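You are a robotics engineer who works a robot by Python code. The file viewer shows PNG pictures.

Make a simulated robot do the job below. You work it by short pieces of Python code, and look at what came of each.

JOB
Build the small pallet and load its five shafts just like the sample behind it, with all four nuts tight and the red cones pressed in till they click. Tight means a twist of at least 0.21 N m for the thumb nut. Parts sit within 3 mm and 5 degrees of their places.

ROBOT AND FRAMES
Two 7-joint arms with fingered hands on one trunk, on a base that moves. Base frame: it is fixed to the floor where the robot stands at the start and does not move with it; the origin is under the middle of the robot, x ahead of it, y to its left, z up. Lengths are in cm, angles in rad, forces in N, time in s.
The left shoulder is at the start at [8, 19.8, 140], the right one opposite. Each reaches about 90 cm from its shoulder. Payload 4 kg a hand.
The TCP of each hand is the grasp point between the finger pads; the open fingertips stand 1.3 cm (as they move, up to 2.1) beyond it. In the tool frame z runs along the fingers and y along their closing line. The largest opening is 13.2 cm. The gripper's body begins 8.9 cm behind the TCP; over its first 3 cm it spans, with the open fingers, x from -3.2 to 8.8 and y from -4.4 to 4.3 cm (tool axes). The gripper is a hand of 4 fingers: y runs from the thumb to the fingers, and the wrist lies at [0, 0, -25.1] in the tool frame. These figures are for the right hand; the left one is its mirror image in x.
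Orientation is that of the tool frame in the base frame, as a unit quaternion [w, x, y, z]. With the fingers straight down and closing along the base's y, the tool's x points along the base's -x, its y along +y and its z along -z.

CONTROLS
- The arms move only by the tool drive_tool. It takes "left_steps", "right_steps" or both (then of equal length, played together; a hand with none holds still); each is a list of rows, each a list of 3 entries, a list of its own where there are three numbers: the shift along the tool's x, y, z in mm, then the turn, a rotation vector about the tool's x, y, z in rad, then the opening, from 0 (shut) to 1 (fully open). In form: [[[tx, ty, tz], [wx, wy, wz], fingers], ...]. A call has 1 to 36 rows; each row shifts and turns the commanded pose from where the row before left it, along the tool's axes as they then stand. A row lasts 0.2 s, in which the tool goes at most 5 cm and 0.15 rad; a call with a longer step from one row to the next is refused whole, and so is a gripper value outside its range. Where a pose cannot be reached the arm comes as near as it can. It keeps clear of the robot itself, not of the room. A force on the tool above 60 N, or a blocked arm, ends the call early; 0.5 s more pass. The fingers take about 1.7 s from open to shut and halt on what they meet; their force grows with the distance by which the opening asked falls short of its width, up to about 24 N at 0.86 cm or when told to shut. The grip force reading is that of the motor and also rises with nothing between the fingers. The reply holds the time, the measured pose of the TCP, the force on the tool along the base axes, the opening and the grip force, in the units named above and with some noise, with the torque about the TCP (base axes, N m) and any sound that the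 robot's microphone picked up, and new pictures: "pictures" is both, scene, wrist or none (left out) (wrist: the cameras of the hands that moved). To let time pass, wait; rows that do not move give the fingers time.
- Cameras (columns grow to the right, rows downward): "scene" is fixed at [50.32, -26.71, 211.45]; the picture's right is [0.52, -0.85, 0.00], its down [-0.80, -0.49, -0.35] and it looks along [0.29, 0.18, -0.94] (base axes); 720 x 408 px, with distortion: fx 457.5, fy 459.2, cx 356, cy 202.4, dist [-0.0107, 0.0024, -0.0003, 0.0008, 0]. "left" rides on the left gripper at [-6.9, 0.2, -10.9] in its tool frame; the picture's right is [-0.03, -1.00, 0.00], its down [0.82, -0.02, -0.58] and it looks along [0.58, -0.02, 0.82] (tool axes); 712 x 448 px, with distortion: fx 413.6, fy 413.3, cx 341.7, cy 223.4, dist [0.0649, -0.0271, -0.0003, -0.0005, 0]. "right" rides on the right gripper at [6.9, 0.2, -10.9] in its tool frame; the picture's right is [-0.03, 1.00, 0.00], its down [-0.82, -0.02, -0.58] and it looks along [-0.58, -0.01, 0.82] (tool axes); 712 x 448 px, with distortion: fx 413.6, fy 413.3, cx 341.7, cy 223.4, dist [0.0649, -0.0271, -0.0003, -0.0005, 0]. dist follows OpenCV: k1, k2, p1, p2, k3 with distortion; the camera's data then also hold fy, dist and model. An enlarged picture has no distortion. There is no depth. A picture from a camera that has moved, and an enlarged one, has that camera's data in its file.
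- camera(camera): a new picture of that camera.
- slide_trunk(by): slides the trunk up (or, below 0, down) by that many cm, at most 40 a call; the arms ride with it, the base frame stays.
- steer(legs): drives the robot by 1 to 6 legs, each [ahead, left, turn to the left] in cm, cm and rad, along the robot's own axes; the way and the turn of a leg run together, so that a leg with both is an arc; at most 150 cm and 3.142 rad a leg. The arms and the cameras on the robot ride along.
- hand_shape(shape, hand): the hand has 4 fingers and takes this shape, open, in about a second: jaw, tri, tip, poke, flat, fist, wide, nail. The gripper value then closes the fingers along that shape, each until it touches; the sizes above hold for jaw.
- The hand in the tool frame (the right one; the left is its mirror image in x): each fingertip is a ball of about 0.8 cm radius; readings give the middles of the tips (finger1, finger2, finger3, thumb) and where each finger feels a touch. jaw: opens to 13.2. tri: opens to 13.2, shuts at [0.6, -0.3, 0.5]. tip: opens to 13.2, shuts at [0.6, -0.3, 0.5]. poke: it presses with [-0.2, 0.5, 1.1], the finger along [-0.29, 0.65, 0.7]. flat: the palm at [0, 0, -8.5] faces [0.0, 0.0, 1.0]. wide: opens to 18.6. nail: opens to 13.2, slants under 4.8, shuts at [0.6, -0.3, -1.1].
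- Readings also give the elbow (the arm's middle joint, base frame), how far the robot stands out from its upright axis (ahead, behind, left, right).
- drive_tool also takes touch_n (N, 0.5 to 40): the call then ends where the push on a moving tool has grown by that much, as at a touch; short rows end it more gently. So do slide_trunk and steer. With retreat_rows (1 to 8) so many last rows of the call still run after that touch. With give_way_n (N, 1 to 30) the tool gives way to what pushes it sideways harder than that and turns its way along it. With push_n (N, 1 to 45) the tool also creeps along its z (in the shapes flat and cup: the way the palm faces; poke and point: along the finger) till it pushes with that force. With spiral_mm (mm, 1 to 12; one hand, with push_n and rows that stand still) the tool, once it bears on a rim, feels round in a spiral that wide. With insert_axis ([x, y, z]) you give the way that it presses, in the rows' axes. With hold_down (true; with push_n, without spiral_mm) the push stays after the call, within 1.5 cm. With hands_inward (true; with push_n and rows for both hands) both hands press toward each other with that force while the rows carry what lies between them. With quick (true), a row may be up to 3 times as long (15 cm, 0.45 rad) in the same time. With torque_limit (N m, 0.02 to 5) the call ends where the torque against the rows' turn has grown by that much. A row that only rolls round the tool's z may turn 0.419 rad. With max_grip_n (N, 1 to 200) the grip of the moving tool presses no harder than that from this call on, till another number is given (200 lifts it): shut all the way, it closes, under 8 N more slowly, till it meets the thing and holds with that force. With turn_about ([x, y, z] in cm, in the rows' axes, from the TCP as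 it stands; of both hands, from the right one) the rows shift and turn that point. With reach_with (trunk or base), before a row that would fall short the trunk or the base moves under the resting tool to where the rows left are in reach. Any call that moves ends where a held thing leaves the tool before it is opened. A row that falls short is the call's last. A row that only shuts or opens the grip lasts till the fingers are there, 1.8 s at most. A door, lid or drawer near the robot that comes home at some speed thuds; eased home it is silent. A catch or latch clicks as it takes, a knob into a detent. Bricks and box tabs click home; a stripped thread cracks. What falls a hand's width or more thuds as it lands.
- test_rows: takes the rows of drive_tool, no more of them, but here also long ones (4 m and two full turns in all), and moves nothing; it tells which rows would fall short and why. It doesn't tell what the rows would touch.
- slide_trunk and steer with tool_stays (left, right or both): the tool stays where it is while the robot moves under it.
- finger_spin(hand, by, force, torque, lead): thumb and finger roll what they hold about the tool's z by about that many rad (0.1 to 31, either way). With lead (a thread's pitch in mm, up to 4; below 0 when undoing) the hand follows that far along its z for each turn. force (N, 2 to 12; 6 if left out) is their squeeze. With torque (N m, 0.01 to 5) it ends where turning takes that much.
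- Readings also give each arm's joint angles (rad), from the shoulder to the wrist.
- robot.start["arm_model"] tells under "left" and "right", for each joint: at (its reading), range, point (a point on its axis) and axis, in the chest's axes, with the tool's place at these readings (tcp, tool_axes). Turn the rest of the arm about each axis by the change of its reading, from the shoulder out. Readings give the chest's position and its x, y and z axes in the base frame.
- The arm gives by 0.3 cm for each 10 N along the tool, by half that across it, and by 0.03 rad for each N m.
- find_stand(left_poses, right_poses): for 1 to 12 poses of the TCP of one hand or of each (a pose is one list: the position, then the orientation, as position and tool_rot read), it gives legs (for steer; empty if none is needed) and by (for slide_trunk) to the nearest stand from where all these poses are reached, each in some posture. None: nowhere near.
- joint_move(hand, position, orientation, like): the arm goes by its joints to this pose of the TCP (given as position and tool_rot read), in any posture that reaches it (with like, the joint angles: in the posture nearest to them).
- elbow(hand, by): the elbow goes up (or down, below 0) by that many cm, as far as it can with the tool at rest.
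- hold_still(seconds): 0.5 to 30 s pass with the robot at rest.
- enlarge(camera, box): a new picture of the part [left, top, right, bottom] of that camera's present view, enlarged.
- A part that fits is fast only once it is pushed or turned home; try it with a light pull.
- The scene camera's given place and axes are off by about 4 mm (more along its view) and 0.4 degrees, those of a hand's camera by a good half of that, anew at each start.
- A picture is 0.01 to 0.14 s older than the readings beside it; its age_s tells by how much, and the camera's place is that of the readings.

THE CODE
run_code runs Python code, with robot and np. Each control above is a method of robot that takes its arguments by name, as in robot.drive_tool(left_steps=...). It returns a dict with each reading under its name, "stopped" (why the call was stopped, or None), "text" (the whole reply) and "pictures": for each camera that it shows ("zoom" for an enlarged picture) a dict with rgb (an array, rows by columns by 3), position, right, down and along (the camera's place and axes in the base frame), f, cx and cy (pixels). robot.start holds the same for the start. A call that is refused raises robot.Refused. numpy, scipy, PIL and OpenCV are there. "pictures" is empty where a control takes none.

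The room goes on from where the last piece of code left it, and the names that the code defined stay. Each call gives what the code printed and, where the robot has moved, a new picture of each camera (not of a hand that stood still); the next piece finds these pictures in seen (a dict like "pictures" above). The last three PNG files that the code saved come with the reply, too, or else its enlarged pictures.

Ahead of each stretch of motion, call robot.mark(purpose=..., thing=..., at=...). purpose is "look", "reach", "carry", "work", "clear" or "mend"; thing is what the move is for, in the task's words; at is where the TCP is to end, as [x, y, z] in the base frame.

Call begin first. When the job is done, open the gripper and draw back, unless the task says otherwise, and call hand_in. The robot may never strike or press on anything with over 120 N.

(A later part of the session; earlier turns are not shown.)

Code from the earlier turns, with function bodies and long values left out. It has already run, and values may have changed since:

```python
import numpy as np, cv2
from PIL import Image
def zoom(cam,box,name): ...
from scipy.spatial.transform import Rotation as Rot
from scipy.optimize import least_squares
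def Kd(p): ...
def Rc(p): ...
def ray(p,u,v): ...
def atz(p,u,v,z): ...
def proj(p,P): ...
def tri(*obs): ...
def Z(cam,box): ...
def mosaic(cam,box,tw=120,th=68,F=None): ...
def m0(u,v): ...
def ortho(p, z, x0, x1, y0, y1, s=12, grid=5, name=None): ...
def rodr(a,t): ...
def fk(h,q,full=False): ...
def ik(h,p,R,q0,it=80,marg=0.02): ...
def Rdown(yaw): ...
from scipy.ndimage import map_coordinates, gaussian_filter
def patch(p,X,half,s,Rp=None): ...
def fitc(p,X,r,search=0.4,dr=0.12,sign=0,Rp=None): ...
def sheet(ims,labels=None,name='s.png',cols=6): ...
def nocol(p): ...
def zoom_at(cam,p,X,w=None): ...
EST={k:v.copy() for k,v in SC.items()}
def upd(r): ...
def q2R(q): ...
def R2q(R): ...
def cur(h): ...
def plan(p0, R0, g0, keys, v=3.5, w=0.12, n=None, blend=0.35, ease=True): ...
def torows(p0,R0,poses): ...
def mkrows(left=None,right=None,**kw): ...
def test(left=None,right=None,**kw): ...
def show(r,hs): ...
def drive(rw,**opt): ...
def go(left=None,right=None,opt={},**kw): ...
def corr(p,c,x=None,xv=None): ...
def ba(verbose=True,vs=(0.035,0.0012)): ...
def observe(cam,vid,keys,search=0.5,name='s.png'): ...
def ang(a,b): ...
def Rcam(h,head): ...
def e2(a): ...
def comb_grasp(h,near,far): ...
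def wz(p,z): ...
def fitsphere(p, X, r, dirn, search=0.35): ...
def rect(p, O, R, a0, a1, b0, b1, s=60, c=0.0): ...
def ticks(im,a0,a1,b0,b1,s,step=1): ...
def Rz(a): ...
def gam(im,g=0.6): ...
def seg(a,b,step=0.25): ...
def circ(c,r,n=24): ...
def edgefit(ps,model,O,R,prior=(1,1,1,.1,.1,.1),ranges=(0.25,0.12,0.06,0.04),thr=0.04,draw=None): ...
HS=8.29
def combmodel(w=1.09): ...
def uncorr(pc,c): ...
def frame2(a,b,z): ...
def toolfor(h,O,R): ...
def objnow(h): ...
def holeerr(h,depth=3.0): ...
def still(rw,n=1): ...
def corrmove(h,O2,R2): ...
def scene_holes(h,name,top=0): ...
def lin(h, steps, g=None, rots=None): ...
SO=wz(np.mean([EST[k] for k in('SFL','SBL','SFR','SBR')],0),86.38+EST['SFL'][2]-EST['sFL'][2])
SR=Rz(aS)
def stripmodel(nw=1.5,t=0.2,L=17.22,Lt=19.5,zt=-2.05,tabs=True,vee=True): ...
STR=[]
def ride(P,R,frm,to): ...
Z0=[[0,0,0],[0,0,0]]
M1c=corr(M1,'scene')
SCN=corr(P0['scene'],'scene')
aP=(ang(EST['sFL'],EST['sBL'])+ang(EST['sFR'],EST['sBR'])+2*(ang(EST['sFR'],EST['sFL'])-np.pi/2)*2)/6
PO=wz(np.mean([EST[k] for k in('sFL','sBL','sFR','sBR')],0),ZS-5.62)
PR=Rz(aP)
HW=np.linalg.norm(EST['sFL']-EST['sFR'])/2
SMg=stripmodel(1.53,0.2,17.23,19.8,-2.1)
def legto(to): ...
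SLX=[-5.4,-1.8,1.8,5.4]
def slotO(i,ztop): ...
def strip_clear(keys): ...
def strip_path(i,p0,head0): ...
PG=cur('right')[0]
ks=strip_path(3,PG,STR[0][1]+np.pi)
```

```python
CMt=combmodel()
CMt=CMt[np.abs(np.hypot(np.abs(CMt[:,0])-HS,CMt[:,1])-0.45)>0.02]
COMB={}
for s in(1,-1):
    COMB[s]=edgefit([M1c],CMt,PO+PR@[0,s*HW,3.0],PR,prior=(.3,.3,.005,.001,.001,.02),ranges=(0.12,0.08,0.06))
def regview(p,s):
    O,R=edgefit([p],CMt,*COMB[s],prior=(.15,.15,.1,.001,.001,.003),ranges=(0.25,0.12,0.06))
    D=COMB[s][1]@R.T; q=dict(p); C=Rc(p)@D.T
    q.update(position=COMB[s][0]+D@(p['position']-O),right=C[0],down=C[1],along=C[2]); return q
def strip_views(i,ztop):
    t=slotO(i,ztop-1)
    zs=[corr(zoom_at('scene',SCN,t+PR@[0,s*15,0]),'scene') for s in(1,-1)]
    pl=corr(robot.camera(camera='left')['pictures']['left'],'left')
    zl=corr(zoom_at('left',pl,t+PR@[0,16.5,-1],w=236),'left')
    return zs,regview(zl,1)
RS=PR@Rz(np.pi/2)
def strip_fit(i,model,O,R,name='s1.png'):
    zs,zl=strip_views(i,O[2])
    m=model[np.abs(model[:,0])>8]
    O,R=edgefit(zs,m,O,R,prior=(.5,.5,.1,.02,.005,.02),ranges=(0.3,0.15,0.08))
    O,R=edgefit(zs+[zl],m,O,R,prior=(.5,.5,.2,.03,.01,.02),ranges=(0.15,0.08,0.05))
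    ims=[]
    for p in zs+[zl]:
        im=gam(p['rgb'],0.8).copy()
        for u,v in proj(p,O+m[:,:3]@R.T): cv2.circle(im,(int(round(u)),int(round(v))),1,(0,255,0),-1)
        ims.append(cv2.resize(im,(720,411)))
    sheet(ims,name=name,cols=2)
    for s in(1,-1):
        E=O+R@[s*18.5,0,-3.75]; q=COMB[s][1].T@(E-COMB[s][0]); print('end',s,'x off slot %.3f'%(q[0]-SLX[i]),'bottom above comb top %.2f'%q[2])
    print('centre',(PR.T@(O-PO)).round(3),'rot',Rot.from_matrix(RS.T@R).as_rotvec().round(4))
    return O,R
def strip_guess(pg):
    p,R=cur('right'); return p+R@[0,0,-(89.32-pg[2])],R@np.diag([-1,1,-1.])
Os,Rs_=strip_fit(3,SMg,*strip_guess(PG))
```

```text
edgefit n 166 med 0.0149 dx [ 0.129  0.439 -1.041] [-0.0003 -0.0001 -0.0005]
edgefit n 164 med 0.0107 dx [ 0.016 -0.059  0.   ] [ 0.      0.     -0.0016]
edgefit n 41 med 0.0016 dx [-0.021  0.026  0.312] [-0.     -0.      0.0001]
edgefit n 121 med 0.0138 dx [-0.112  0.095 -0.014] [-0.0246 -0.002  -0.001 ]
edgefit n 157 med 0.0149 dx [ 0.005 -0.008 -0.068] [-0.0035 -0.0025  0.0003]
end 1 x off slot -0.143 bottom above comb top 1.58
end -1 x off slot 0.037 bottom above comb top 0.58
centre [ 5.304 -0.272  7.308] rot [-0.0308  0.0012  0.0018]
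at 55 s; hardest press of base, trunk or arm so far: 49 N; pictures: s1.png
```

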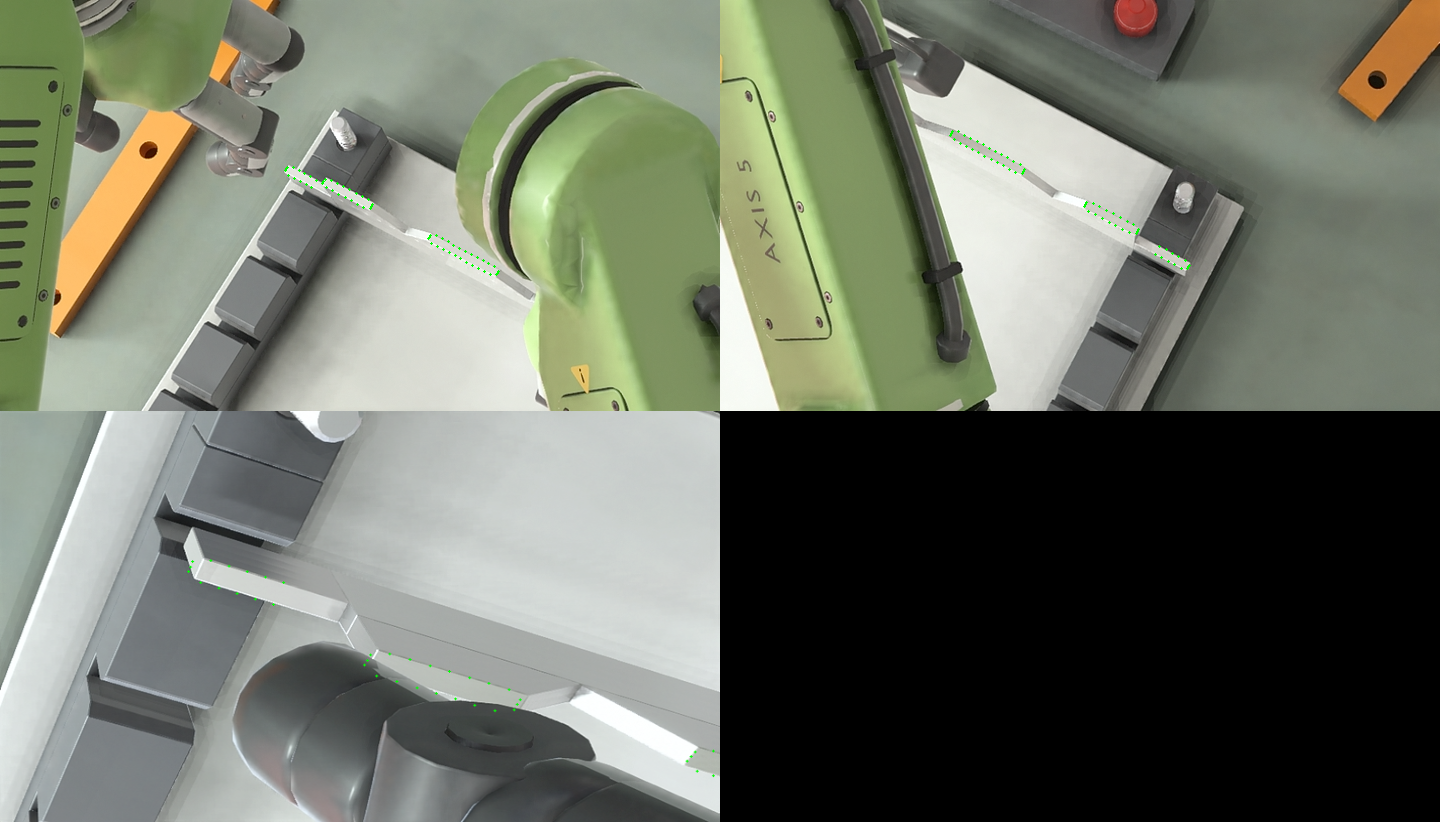

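```python
def edgefit(ps,model,O,R,prior=(1,1,1,.1,.1,.1),ranges=(0.25,0.12,0.06,0.04),thr=0.04,draw=None,quiet=False):
    O0=np.array(O,float);R0=R.copy(); x=np.zeros(6)
    ims=[gaussian_filter(np.sqrt(p['rgb'].astype(np.float32)+4),(1.0,1.0,0)) for p in ps]
    def tf(x): return O0+R0@x[:3],R0@Rot.from_rotvec(x[3:]).as_matrix()
    for rg in ranges:
        O,R=tf(x); P=O+model[:,:3]@R.T; T=model[:,3:]@R.T; data=[]
        for p,im in zip(ps,ims):
            uv=proj(p,P); t=proj(p,P+0.01*T)-uv; t/=np.linalg.norm(t,axis=1)[:,None]; n=np.c_[-t[:,1],t[:,0]]
            dep=(P-p['position'])@np.array(p['along']); pxcm=p['f']/dep; H,W=im.shape[:2]
            idx=[];tg=[]
            for i in range(len(P)):
                if dep[i]<1 or not(0<uv[i,0]<W and 0<uv[i,1]<H): continue
                L=int(np.ceil(rg*pxcm[i]))+2; s=np.arange(-L,L+1)
                q=uv[i]+s[:,None]*n[i]
                if q.min()<3 or q[:,0].max()>W-4 or q[:,1].max()>H-4: continue
                v=sum(np.stack([map_coordinates(im[...,k],[q[:,1]+o*t[i,1],q[:,0]+o*t[i,0]],order=1) for k in range(3)],1) for o in(-2,0,2))/3
                if v.max(1).min()<2.05: continue
                g=np.linalg.norm(v[2:]-v[:-2],axis=1)/2
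                pk=[j for j in range(1,len(g)-1) if g[j]>=thr and g[j]>=g[j-1] and g[j]>=g[j+1]]
                if not pk: continue
                j=max(pk,key=lambda j:np.sqrt(g[j])*np.exp(-0.5*(s[1:-1][j]/L)**2))
                dj=0.5*(g[j-1]-g[j+1])/(g[j-1]-2*g[j]+g[j+1]-1e-9)
                idx.append(i); tg.append(uv[i]+(s[1:-1][j]+dj)*n[i])
            idx=np.array(idx,int); data.append((p,idx,np.array(tg).reshape(-1,2),n[idx],pxcm[idx]))
        def raw(x):
            O,R=tf(x); return np.concatenate([((proj(p,O+model[idx,:3]@R.T)-tg)*n).sum(1)/pc for p,idx,tg,n,pc in data if len(idx)])
        sc=max(0.02,rg/4)
        def res(x):
            e=raw(x)/sc; return np.r_[np.sign(e)*np.sqrt(np.log1p(e*e))*0.5,x/np.array(prior)]
        x=least_squares(res,x,x_scale=np.array(prior)).x
    O,R=tf(x); rs=raw(x)
    if not quiet: print('edgefit n',len(rs),'med',round(float(np.median(np.abs(rs))),4),'dx',x[:3].round(3),x[3:].round(4))
    if draw:
        out=[]
        for p in ps:
            im=gam(p['rgb']).copy(); uv=proj(p,O+model[:,:3]@R.T)
            for u,v in uv: cv2.circle(im,(int(round(u)),int(round(v))),1,(0,255,0),-1)
            a=np.maximum(uv.min(0)-40,0).astype(int); b=(uv.max(0)+40).astype(int); im=im[a[1]:b[1],a[0]:b[0]]
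            if im.shape[0]>im.shape[1]: im=np.rot90(im)
            out.append(im)
        W=max(i.shape[1] for i in out); Image.fromarray(np.vstack([np.pad(i,((0,0),(0,W-i.shape[1]),(0,0))) for i in out])).save(draw)
    return O,R
for s in(1,-1):
    COMB[s]=edgefit([M1c],CMt,PO+PR@[0,s*HW,3.0],PR,prior=(.3,.3,.005,.001,.001,.02),ranges=(0.12,0.08,0.06))
Os,Rs_=strip_fit(3,SMg,*strip_guess(PG))
```

```text
edgefit n 175 med 0.0197 dx [-0.012  0.083 -0.   ] [-0.0002  0.0001 -0.0029]
edgefit n 170 med 0.011 dx [ 0.019 -0.058  0.   ] [ 0.      0.     -0.0016]
edgefit n 71 med 0.0112 dx [-0.24  -0.068 -0.135] [0.0001 0.     0.0016]
edgefit n 121 med 0.0143 dx [-0.112  0.092 -0.011] [-0.0202 -0.0017 -0.001 ]
edgefit n 156 med 0.0182 dx [ 0.027 -0.024 -0.185] [-0.0102  0.0026 -0.0007]
end 1 x off slot 0.049 bottom above comb top 0.32
end -1 x off slot 0.044 bottom above comb top 0.57
centre [ 5.326 -0.25   7.194] rot [-0.033   0.0066  0.0008]
at 55 s; hardest press of base, trunk or arm so far: 49 N; pictures: s1.png
```

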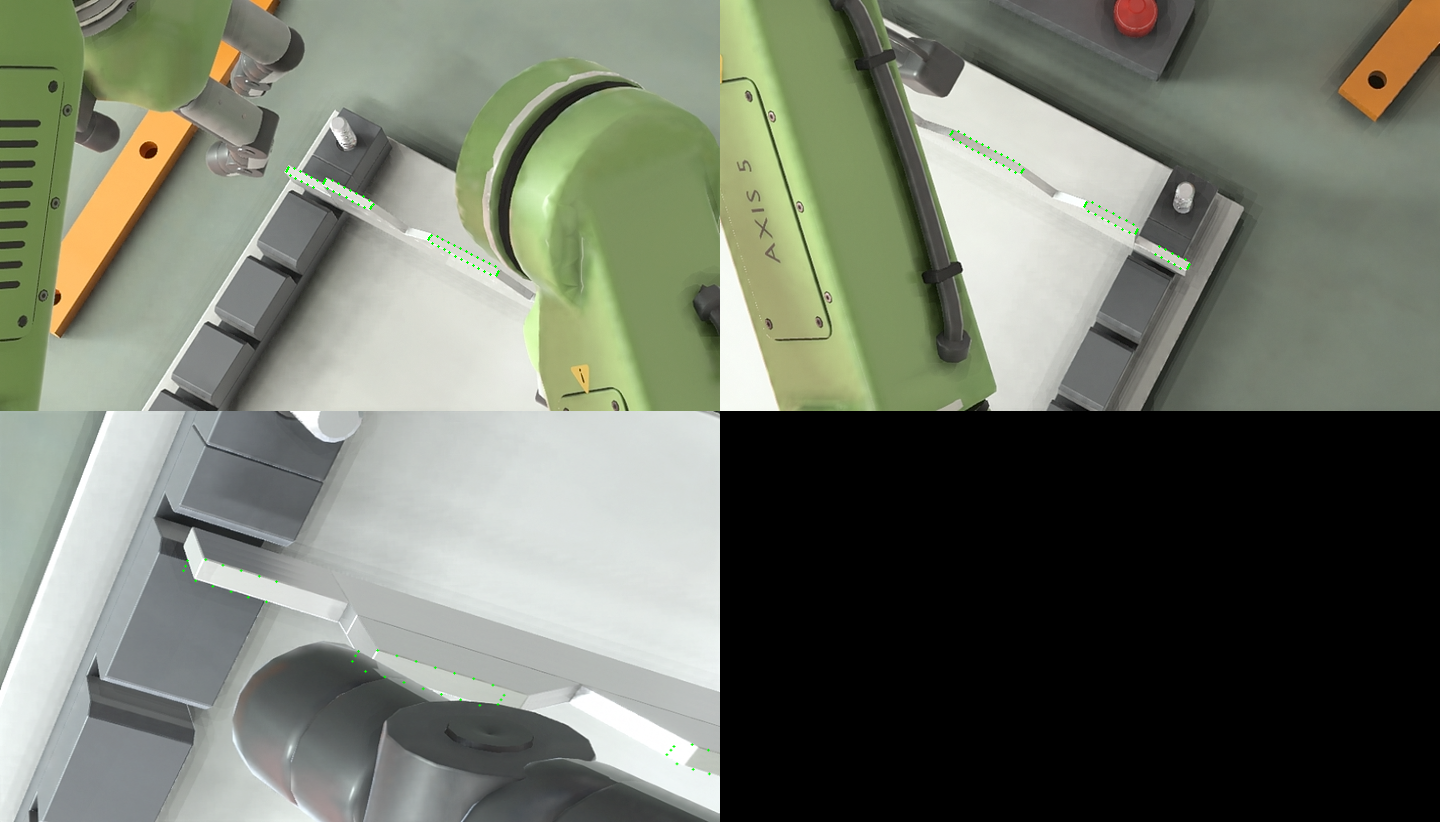

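```python
oL=observe('left','l8',['sBL','sFL','bL2'],search=0.4,name='s2.png')
def pnp(obs,cam,sp=0.12,sr=0.0012):
    def res(x): 
        out=[x[:3]/sp,x[3:]/sr]
        for o in obs:
            p=corr(o[3],cam,xv=x); out.append((proj(p,EST[o[0]])[0]-[o[4],o[5]])/p['f']/0.0006)
        return np.concatenate(out)
    s=least_squares(res,np.zeros(6)); print('pnp',s.x[:3].round(3),s.x[3:].round(4),'cost',round(s.cost,2)); return s.x
xv=pnp(oL,'left')
LREF=corr(oL[0][3],'left',xv=xv)
def leftfixed(z):
    q=dict(z); q.update({k:LREF[k] for k in('position','right','down','along')}); return q
def strip_views(i,ztop):
    t=slotO(i,ztop-1)
    zs=[corr(zoom_at('scene',SCN,t+PR@[0,s*15,0]),'scene') for s in(1,-1)]
    pl=leftfixed(robot.camera(camera='left')['pictures']['left'])
    zl=leftfixed(zoom_at('left',pl,t+PR@[0,16.5,-1],w=236))
    return zs,zl
Os,Rs_=strip_fit(3,SMg,*strip_guess(PG))
```

```text
sBL [71.76 16.35 91.97] [-0.1  -0.01  0.  ] 0.294
sFL [55.28 15.34 91.97] [-0.03  0.01  0.  ] 0.294
bL2 [66.9  25.37 86.16] [-0.07 -0.05  0.  ] 0.443
pnp [0.097 0.03  0.081] [0.0003 0.0001 0.0007] cost 0.99
edgefit n 121 med 0.0143 dx [-0.112  0.091 -0.011] [-0.02   -0.0017 -0.001 ]
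edgefit n 153 med 0.0128 dx [-0.004  0.008  0.004] [-0.0088 -0.0009  0.    ]
end 1 x off slot -0.007 bottom above comb top 0.58
end -1 x off slot 0.017 bottom above comb top 0.69
centre [ 5.29  -0.28   7.383] rot [-0.0315  0.0031  0.0016]
at 55 s; hardest press of base, trunk or arm so far: 49 N; pictures: s2.png, s1.png
```

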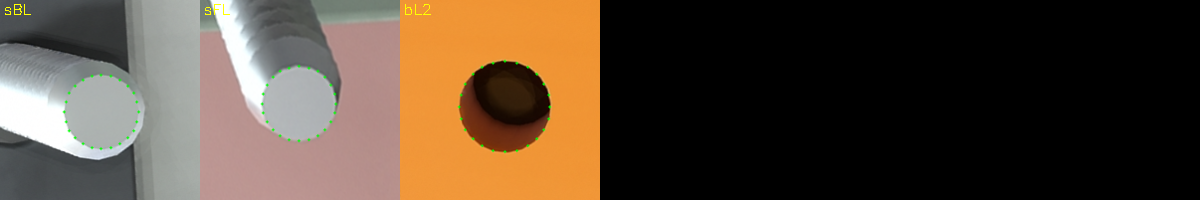

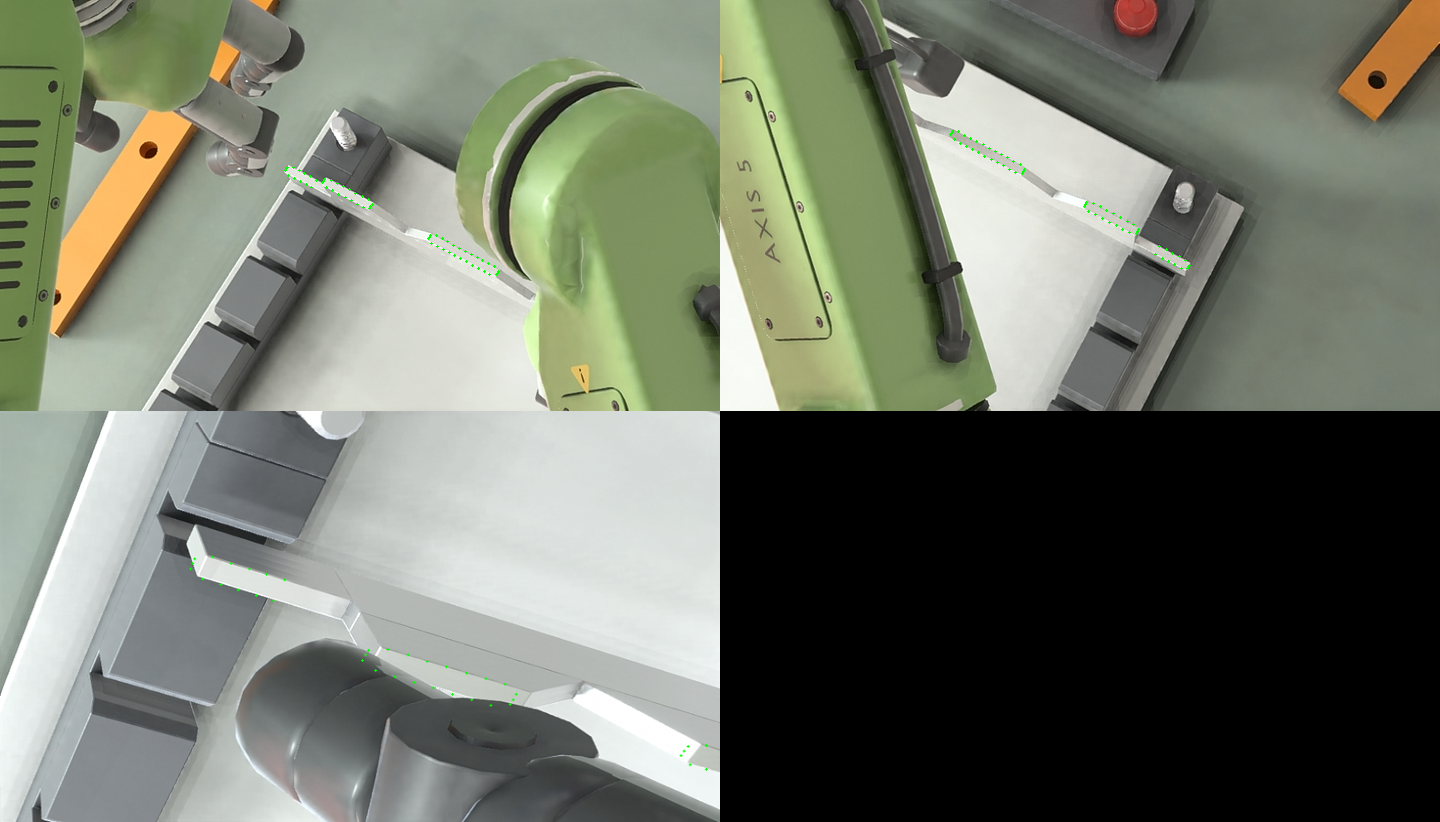

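```python
d=PR@[0.0,0.28,-0.1]
r=drive(lin('right',[d,[0,0,-0.15]]+[[0,0,-0.25]]*10+[[0,0,-0.15]]*2),touch_n=6)
Os,Rs_=strip_fit(3,SMg,*strip_guess(PG))
```

```text
stopped: stopped in row 14 (right hand): the force on the tool changed by as much as was asked; the commanded pose now lies on the row's line, as far along as the tool got | t 58.5
  right [70.13 -2.01 90.42] yaw -1.5071 z [ 0.003  -0.0056 -1.    ] F [-0.1, 0.5, -3.3] T [0.03, 0.0, -0.02] gap 0.0 grip 23.7 q [-0.578, -0.143, 0.651, 1.356, 2.246, 2.372, -0.077]
  > right_touch: [[1.79, 0.19, 0.52], [-1.73, 0.2, 0.39], [-1.84, -0.17, 0.47], [1.82, -0.16, 0.32]]
  > right joints allow a turn about the tool's z of: [3.142, -3.142]
  > hardest press of base, trunk or arm so far: 49 N
  > stops so far: 1
  > stopped in row 14 (right hand): the force on the tool changed by as much as was asked; the commanded pose now lies on the row's line, as far along as the tool got
edgefit n 119 med 0.0182 dx [-0.059  0.009  0.001] [ 0.008  -0.0034 -0.0019]
edgefit n 163 med 0.0176 dx [-0.037  0.03   0.156] [-0.0084  0.0012 -0.0007]
end 1 x off slot 0.034 bottom above comb top -1.76
end -1 x off slot -0.006 bottom above comb top -1.63
centre [5.406 0.147 5.057] rot [-0.0032  0.0035 -0.0002]
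at 58 s; hardest press of base, trunk or arm so far: 49 N; pictures: scene, right, s1.png
```

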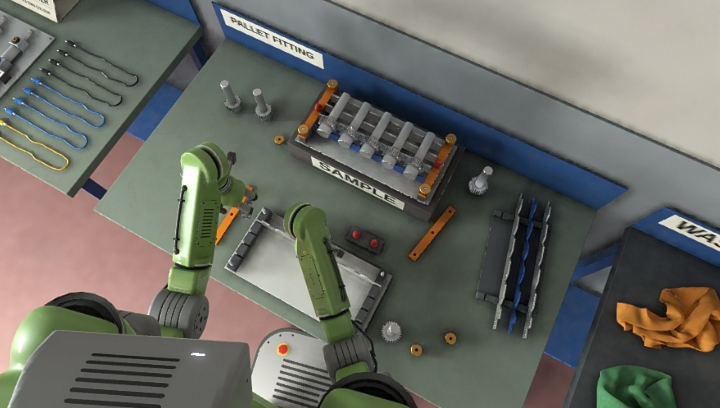

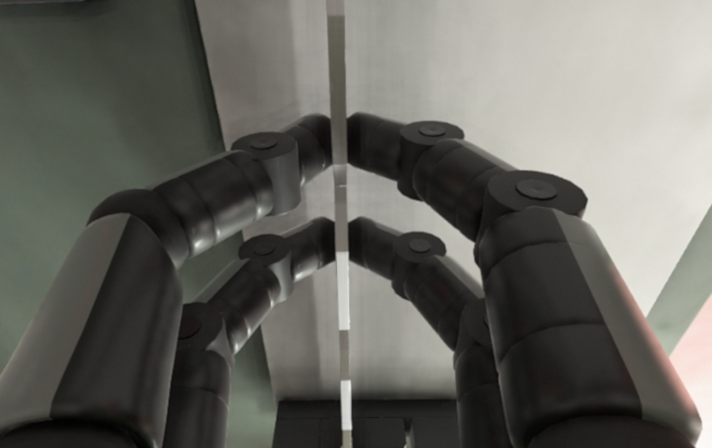

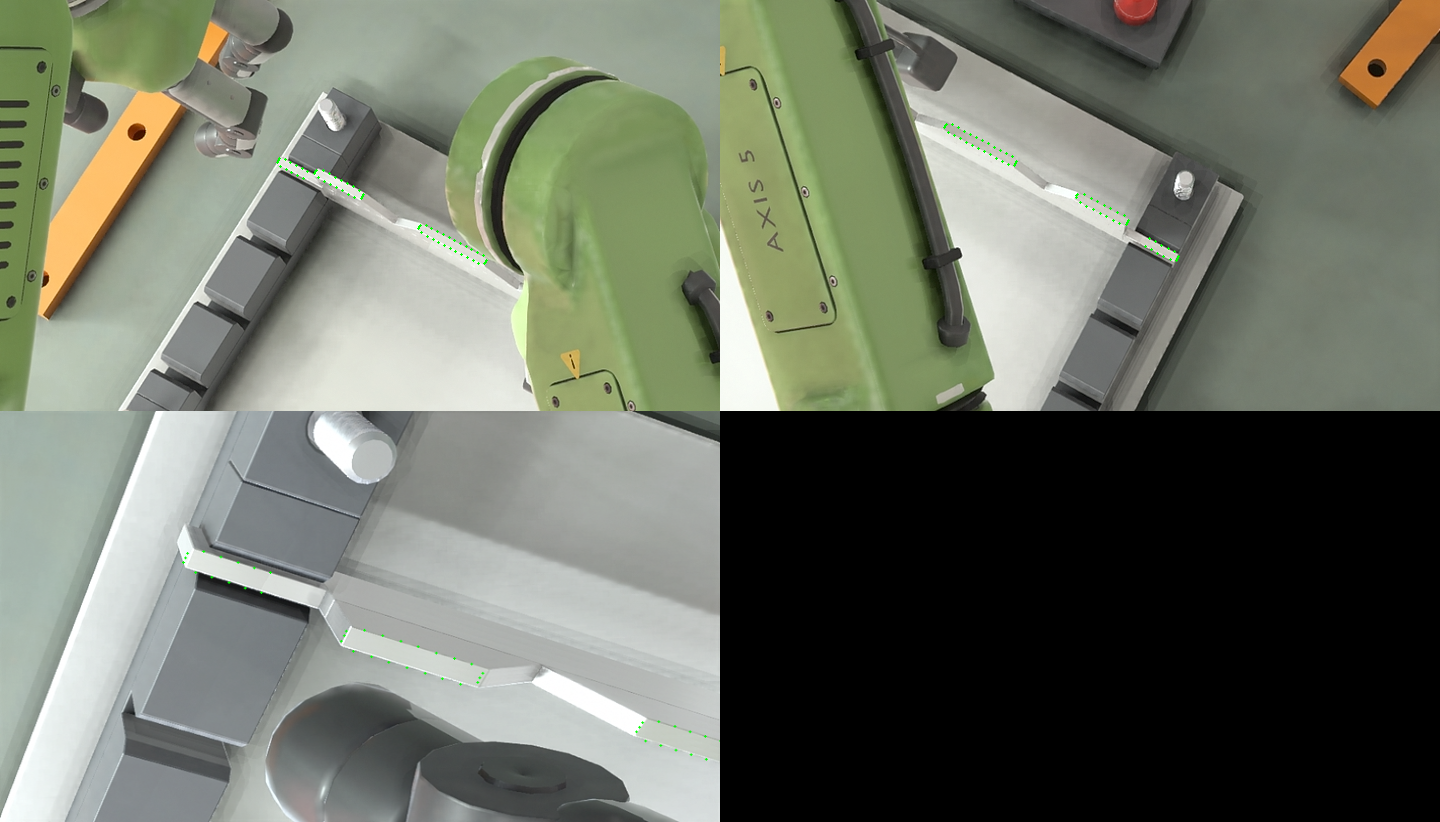

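```python
def seated(i,model,name='s1.png'):
    t=slotO(i,PO[2]+5.05)
    zs=[corr(zoom_at('scene',SCN,t+PR@[0,s*14,0]),'scene') for s in(1,-1)]
    m=model[(np.abs(model[:,0])>7)&(model[:,2]==0)]
    O,R=edgefit(zs,m,t,RS,prior=(.5,.1,.003,.001,.0003,.005),ranges=(0.3,0.15,0.08,0.05),quiet=True)
    q=PR.T@(O-PO); print('seated strip',i,q.round(3))
    ims=[ticks(rect(zs[0],t,PR@Rz(-np.pi/2),-21,-11,-1.2,1.2,80),-21,-11,-1.2,1.2,80),ticks(rect(zs[1],t,PR@Rz(-np.pi/2),11,21,-1.2,1.2,80),11,21,-1.2,1.2,80)]
    Image.fromarray(np.hstack(ims)).save(name); return q[1]
e=seated(3,SMg)
r=drive(still(lin('right',[PR@[0,-e,0]])))
e=seated(3,SMg,'s2.png')
```

```text
seated strip 3 [5.411 0.158 5.05 ]
stopped: None | t 59.0
  right [70.24 -2.12 90.39] yaw -1.5071 z [ 0.003  -0.0056 -1.    ] F [-0.9, 0.0, -2.3] T [0.03, -0.01, -0.02] gap 0.0 grip 24.2 q [-0.574, -0.148, 0.653, 1.361, 2.246, 2.372, -0.08]
  > right_touch: [[1.8, 0.15, 0.5], [-1.7, 0.19, 0.44], [-1.79, -0.17, 0.55], [1.78, -0.24, 0.36]]
  > right joints allow a turn about the tool's z of: [3.142, -3.142]
  > hardest press of base, trunk or arm so far: 49 N
  > stops so far: 1
seated strip 3 [ 5.376e+00 -2.000e-03  5.050e+00]
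at 59 s; hardest press of base, trunk or arm so far: 49 N; pictures: scene, s1.png, s2.png
```

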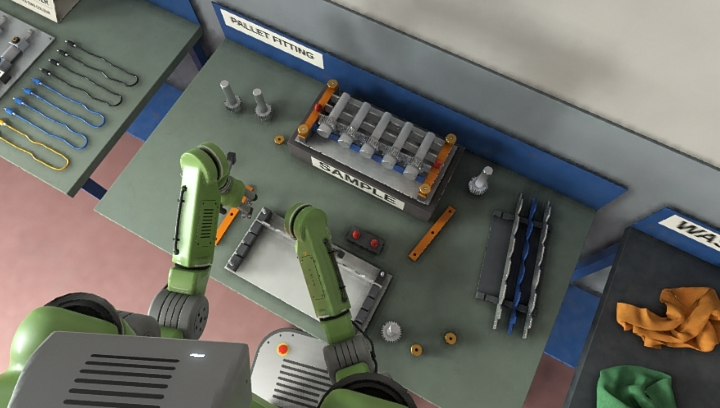

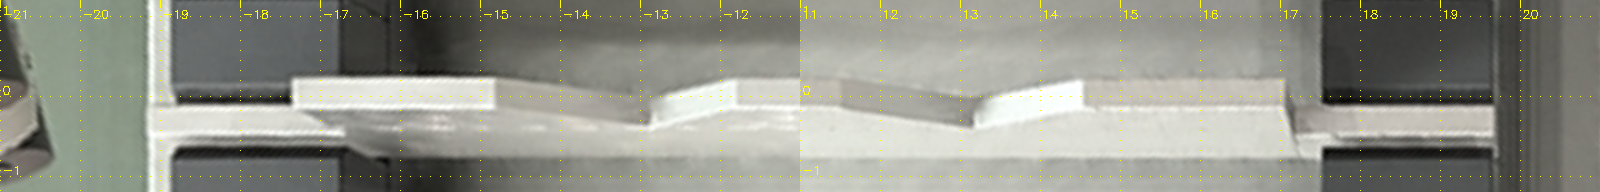

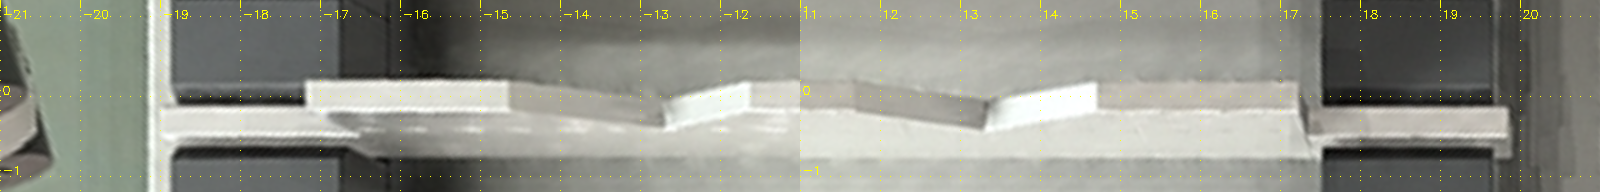

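```python
def to_strip(j,zg=88.55,gop=0.105):
    p,R=cur('right'); O,a=STR[j]
    robot.mark(purpose="clear",thing="the seated strip",at=[float(x) for x in wz(p,95)])
    drive({'right_steps':[Z0+[gop]]})
    robot.mark(purpose="reach",thing="next strip in the rack",at=[float(x) for x in wz(O,zg)])
    ks=[(wz(p,95.3),None,None),([79,-26,97],Rcam('right',a+np.pi+0.7),0.125),(wz(O-1.0*e2(a),95.5),Rcam('right',a+np.pi),None),(wz(O,93),None,None),(wz(O,zg+2.3),None,None)]
    return drive(still(mkrows(None,ks,v=3.6,w=0.13)))
r=to_strip(1)
```

```text
stopped: None | t 60.2
  right [70.13 -2.06 90.36] yaw -1.5071 z [ 0.003  -0.0056 -1.    ] F [-0.4, 0.3, -0.7] T [-0.01, 0.02, 0.01] gap 1.37 grip 0.1 q [-0.574, -0.147, 0.651, 1.36, 2.248, 2.368, -0.079]
  > left_mean force: [0.0, 0.15, -0.21]
  > right_mean force: [0.12, 0.16, 0.34]
  > right joints allow a turn about the tool's z of: [3.142, -3.142]
  > hardest press of base, trunk or arm so far: 49 N
  > stops so far: 1
stopped: None | t 65.1
  right [ 97.1  -47.63  90.6 ] yaw -2.8869 z [-0.0027  0.0057 -1.    ] F [0.0, -0.1, 0.2] T [-0.03, 0.0, 0.01] gap 1.48 grip 0.0 q [0.592, 0.559, 0.257, 0.838, 2.47, 2.03, 0.347]
  > right joints allow a turn about the tool's z of: [2.618, -3.491]
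  > hardest press of base, trunk or arm so far: 49 N
  > stops so far: 1
at 65 s; hardest press of base, trunk or arm so far: 49 N; pictures: scene, right
```

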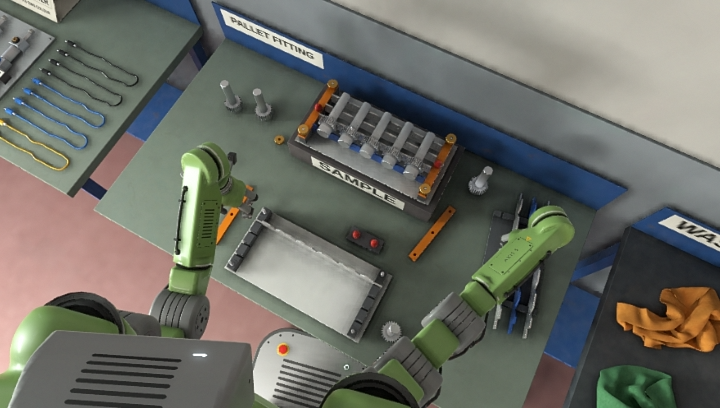

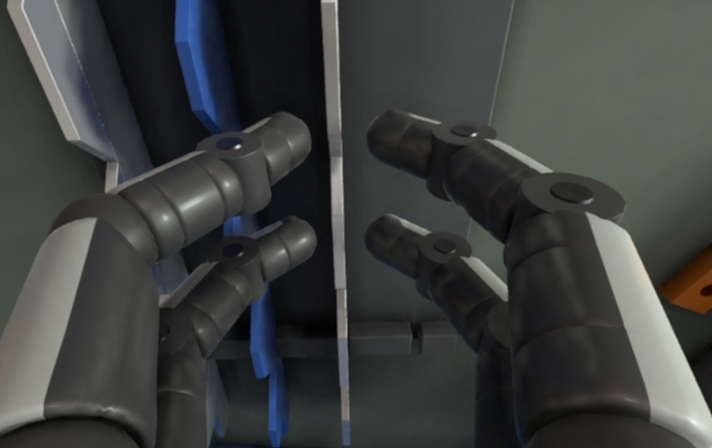

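```python
def take_strip(j,i,model,zg=88.55):
    global PG
    O,a=STR[j]; p,R=cur('right')
    rw=mkrows(None,[(wz(O,zg),Rcam('right',a+np.pi),None)],v=1.2); rw['right_steps']+=[Z0+[0.0]]
    r=drive(rw); PG=cur('right')[0]
    if r['stopped'] or len(r.get('right_touch',[]))<4: print('CHECK'); return
    ks=strip_path(i,PG,a+np.pi); strip_clear(ks)
    rw=still(mkrows(None,ks,v=3.2,w=0.13),2); tx=robot.test_rows(**rw)['text']; print(tx)
    if 'every row' not in tx: return
    robot.mark(purpose="carry",thing="the strip, into its slots",at=[float(x) for x in slotO(i,90.6)])
    r=drive(rw)
    return strip_fit(i,model,*strip_guess(PG))
res=take_strip(1,2,SMg)
```

```text
stopped: None | t 67.3
  right [ 96.72 -47.8   88.66] yaw -2.8869 z [ 0.0022 -0.0017 -1.    ] F [-0.7, 0.2, 0.9] T [0.02, 0.02, 0.04] gap 0.02 grip 24.2 q [0.595, 0.56, 0.218, 0.827, 2.505, 1.955, 0.382]
  > right_touch: [[1.8, 0.26, 0.54], [-1.83, 0.14, 0.58], [-1.82, -0.15, 0.48], [1.87, -0.18, 0.48]]
  > right joints allow a turn about the tool's z of: [2.618, -3.491]
  > hardest press of base, trunk or arm so far: 49 N
  > stops so far: 1
{'h1': 7.7, 'h2': 7.8, 'sample': 3.6, 'sFL': 9.4, 'sBL': 5.9, 'sFR': 9.5, 'sBR': 5.9}
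every row is in reach
right fingertips at the last pose, as now bent (base frame): [[65.6, -4.5, 92.8], [65.4, -0.9, 92.7], [66.8, -0.8, 92.7], [67.0, -4.5, 92.8]]
stopped: None | t 73.8
  right [65.93 -2.64 93.13] yaw -1.5099 z [-0.0056 -0.003  -1.    ] F [-0.4, 0.1, -4.1] T [-0.02, 0.05, -0.03] gap 0.02 grip 23.9 q [-0.649, -0.267, 0.738, 1.471, 2.133, 2.534, -0.122]
  > left_mean force: [-0.05, 0.5, 0.05]
  > right_mean force: [0.17, 0.17, -3.9]
  > right_touch: [[1.78, 0.12, 0.46], [-1.81, 0.21, 0.51], [-1.83, -0.24, 0.55], [1.8, -0.16, 0.53]]
  > right joints allow a turn about the tool's z of: [3.316, -3.142]
  > hardest press of base, trunk or arm so far: 49 N
  > stops so far: 1
edgefit n 116 med 0.0131 dx [0.342 0.015 0.021] [-0.019  -0.001  -0.0033]
edgefit n 155 med 0.0145 dx [-0.012  0.013  0.068] [-0.0035  0.0008 -0.0001]
end 1 x off slot -0.464 bottom above comb top 0.73
end -1 x off slot -0.637 bottom above comb top 0.82
centre [1.191 0.199 7.528] rot [-0.0167  0.0025 -0.0038]
at 74 s; hardest press of base, trunk or arm so far: 49 N; pictures: scene, right, s1.png
```

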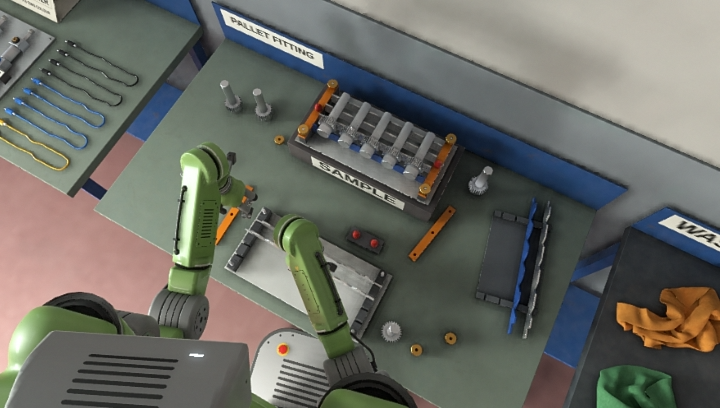

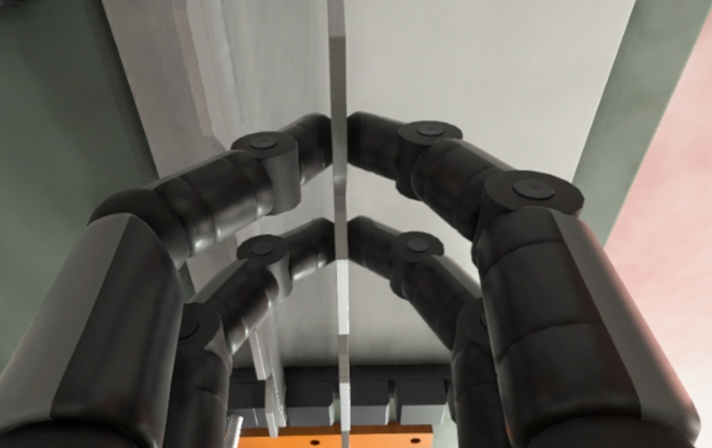

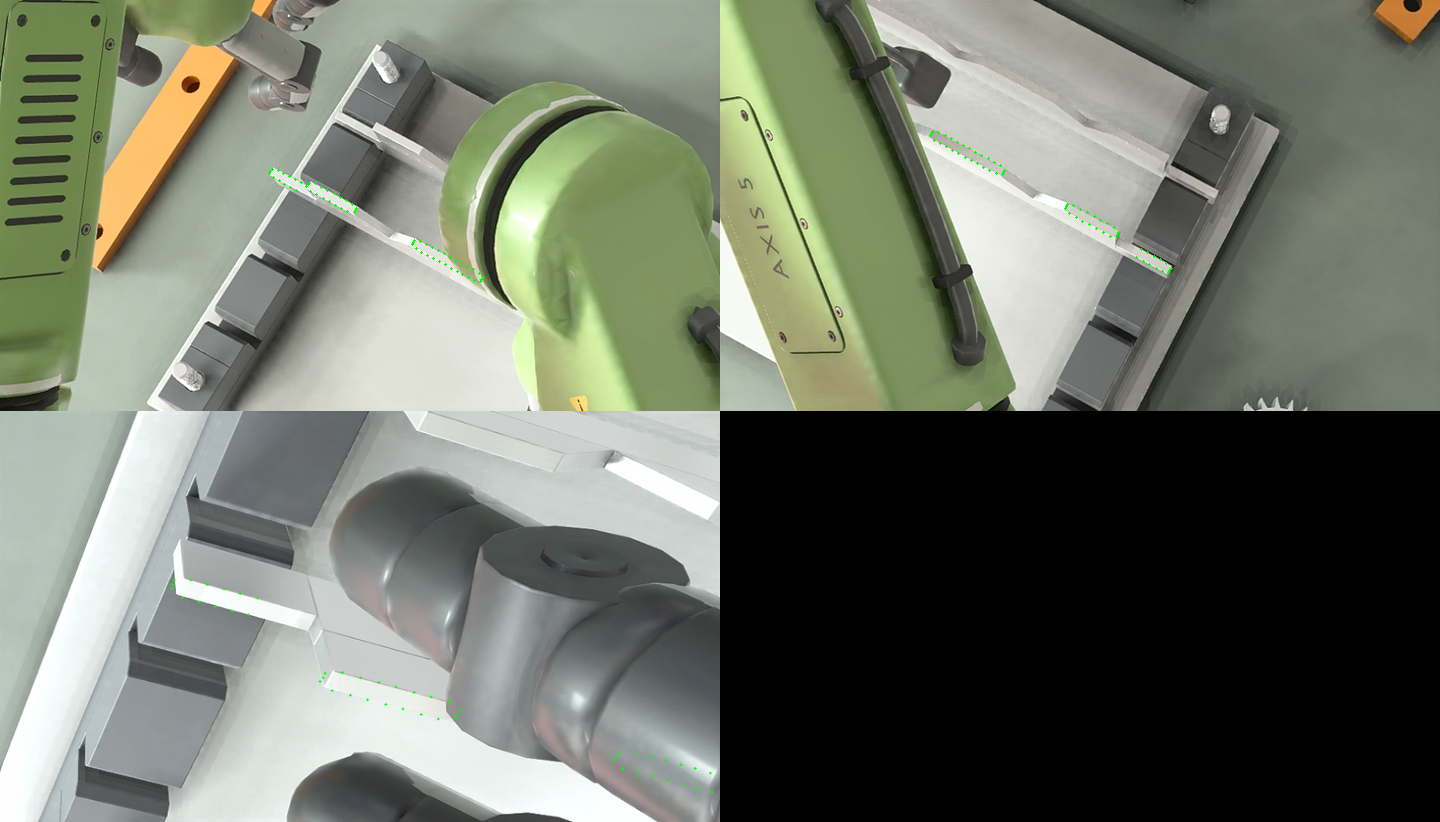

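```python
def strip_err(i,O,R):
    e={s:COMB[s][1].T@(O+R@[s*18.5,0,-2.8]-COMB[s][0]) for s in(1,-1)}
    ex_=(e[1][0]+e[-1][0])/2-SLX[i]; yaw=-(e[1][0]-e[-1][0])/37; ey_=(PR.T@(O-PO))[1]; hz=min(e[1][2],e[-1][2])-0.95
    return ex_,ey_,yaw,hz
def strip_align(i,model,O,R,h=0.3):
    ex_,ey_,yaw,hz=strip_err(i,O,R); print('err',np.round([ex_,ey_,yaw,hz],3))
    d=PR@[-ex_,-ey_,min(0,h-hz)]
    drive(still(lin('right',[d/2,d/2],rots=[[0,0,-yaw]])))
    O2=O+d; return strip_fit(i,model,O2,Rz(-yaw)@R)
res=strip_align(2,SMg,*res); print(np.round(strip_err(2,*res),3))
```

```text
err [-0.566  0.199 -0.005  0.733]
stopped: None | t 74.5
  right [66.57 -2.68 92.76] yaw -1.5015 z [-8.5e-03 -3.0e-04 -1.0e+00] F [-0.3, 0.6, -4.0] T [0.04, 0.03, -0.02] gap 0.02 grip 24.5 q [-0.632, -0.251, 0.724, 1.459, 2.15, 2.513, -0.133]
  > right_touch: [[1.8, 0.2, 0.43], [-1.78, 0.17, 0.48], [-1.77, -0.2, 0.55], [1.82, -0.16, 0.48]]
  > right joints allow a turn about the tool's z of: [3.316, -3.142]
  > hardest press of base, trunk or arm so far: 49 N
  > stops so far: 1
edgefit n 117 med 0.0112 dx [ 0.059 -0.047  0.017] [ 0.0023 -0.0011  0.0039]
edgefit n 151 med 0.0143 dx [ 0.01  -0.012 -0.086] [-0.0034  0.0006 -0.0002]
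end 1 x off slot 0.011 bottom above comb top 0.24
end -1 x off slot 0.147 bottom above comb top 0.32
centre [1.816 0.069 7.028] rot [-0.0178  0.002   0.0045]
[0.062 0.069 0.004 0.242]
at 75 s; hardest press of base, trunk or arm so far: 49 N; pictures: scene, right, s1.png
```

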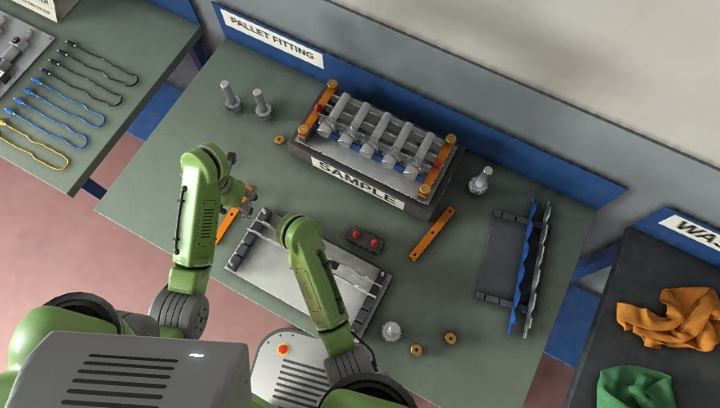

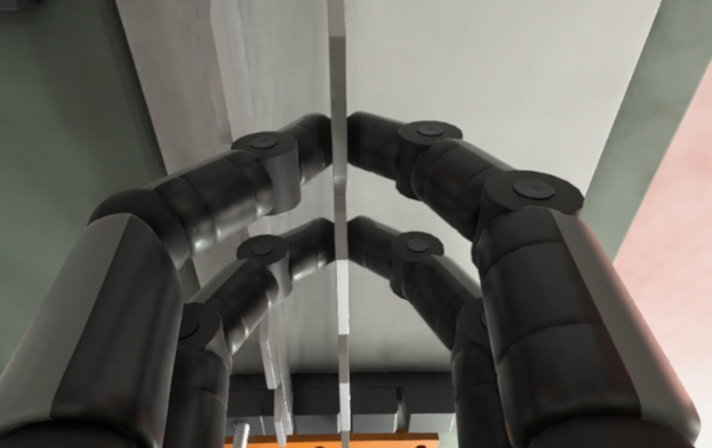

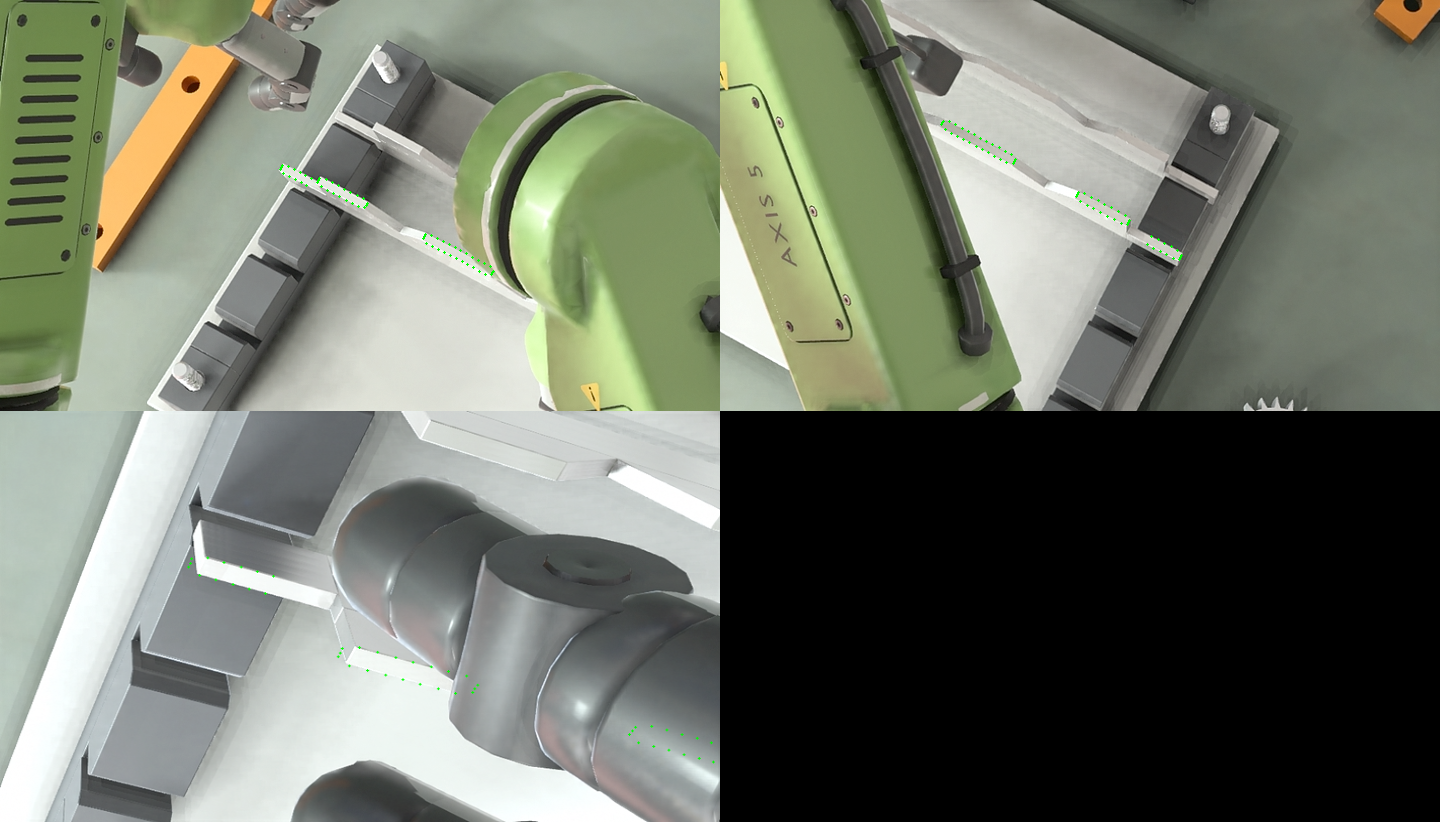

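```python
def strip_down(i,model,O,R,by=-0.05):
    ex_,ey_,yaw,hz=strip_err(i,O,R)
    n=int(np.ceil((hz+1.7+0.5)/0.25))
    r=drive(lin('right',[PR@[-0.8*ex_,-ey_+by,-0.05]]+[[0,0,-0.25]]*n,rots=[[0,0,-0.5*yaw]]),touch_n=6)
    O,R=strip_fit(i,model,slotO(i,O[2]-(PZ-cur('right')[0][2])),RS,name='s2.png')
    return seated(i,model)
PZ=cur('right')[0][2]
e=strip_down(2,SMg,*res)
```

```text
stopped: stopped in row 11 (right hand): the force on the tool changed by as much as was asked; the commanded pose now lies on the row's line, as far along as the tool got | t 77.4
  right [66.66 -2.81 90.59] yaw -1.5043 z [-0.0015  0.0014 -1.    ] F [-1.6, -0.4, -2.8] T [0.03, 0.07, -0.04] gap 0.02 grip 24.0 q [-0.63, -0.232, 0.637, 1.477, 2.229, 2.407, -0.054]
  > right_touch: [[1.86, 0.22, 0.57], [-1.8, 0.19, 0.49], [-1.81, -0.22, 0.46], [1.91, -0.22, 0.47]]
  > right joints allow a turn about the tool's z of: [3.142, -3.142]
  > hardest press of base, trunk or arm so far: 49 N
  > stops so far: 1
  > stopped in row 11 (right hand): the force on the tool changed by as much as was asked; the commanded pose now lies on the row's line, as far along as the tool got
edgefit n 109 med 0.0131 dx [-0.21  -0.139 -0.019] [-0.0002 -0.0014  0.0008]
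edgefit n 143 med 0.0146 dx [-0.022  0.006  0.059] [ 0.003  -0.004   0.0007]
end 1 x off slot 0.067 bottom above comb top -1.75
end -1 x off slot 0.093 bottom above comb top -1.95
centre [ 1.893 -0.233  4.898] rot [ 0.0027 -0.0054  0.0016]
seated strip 2 [ 1.865 -0.255  5.05 ]
at 77 s; hardest press of base, trunk or arm so far: 49 N; pictures: scene, right, s2.png, s1.png
```

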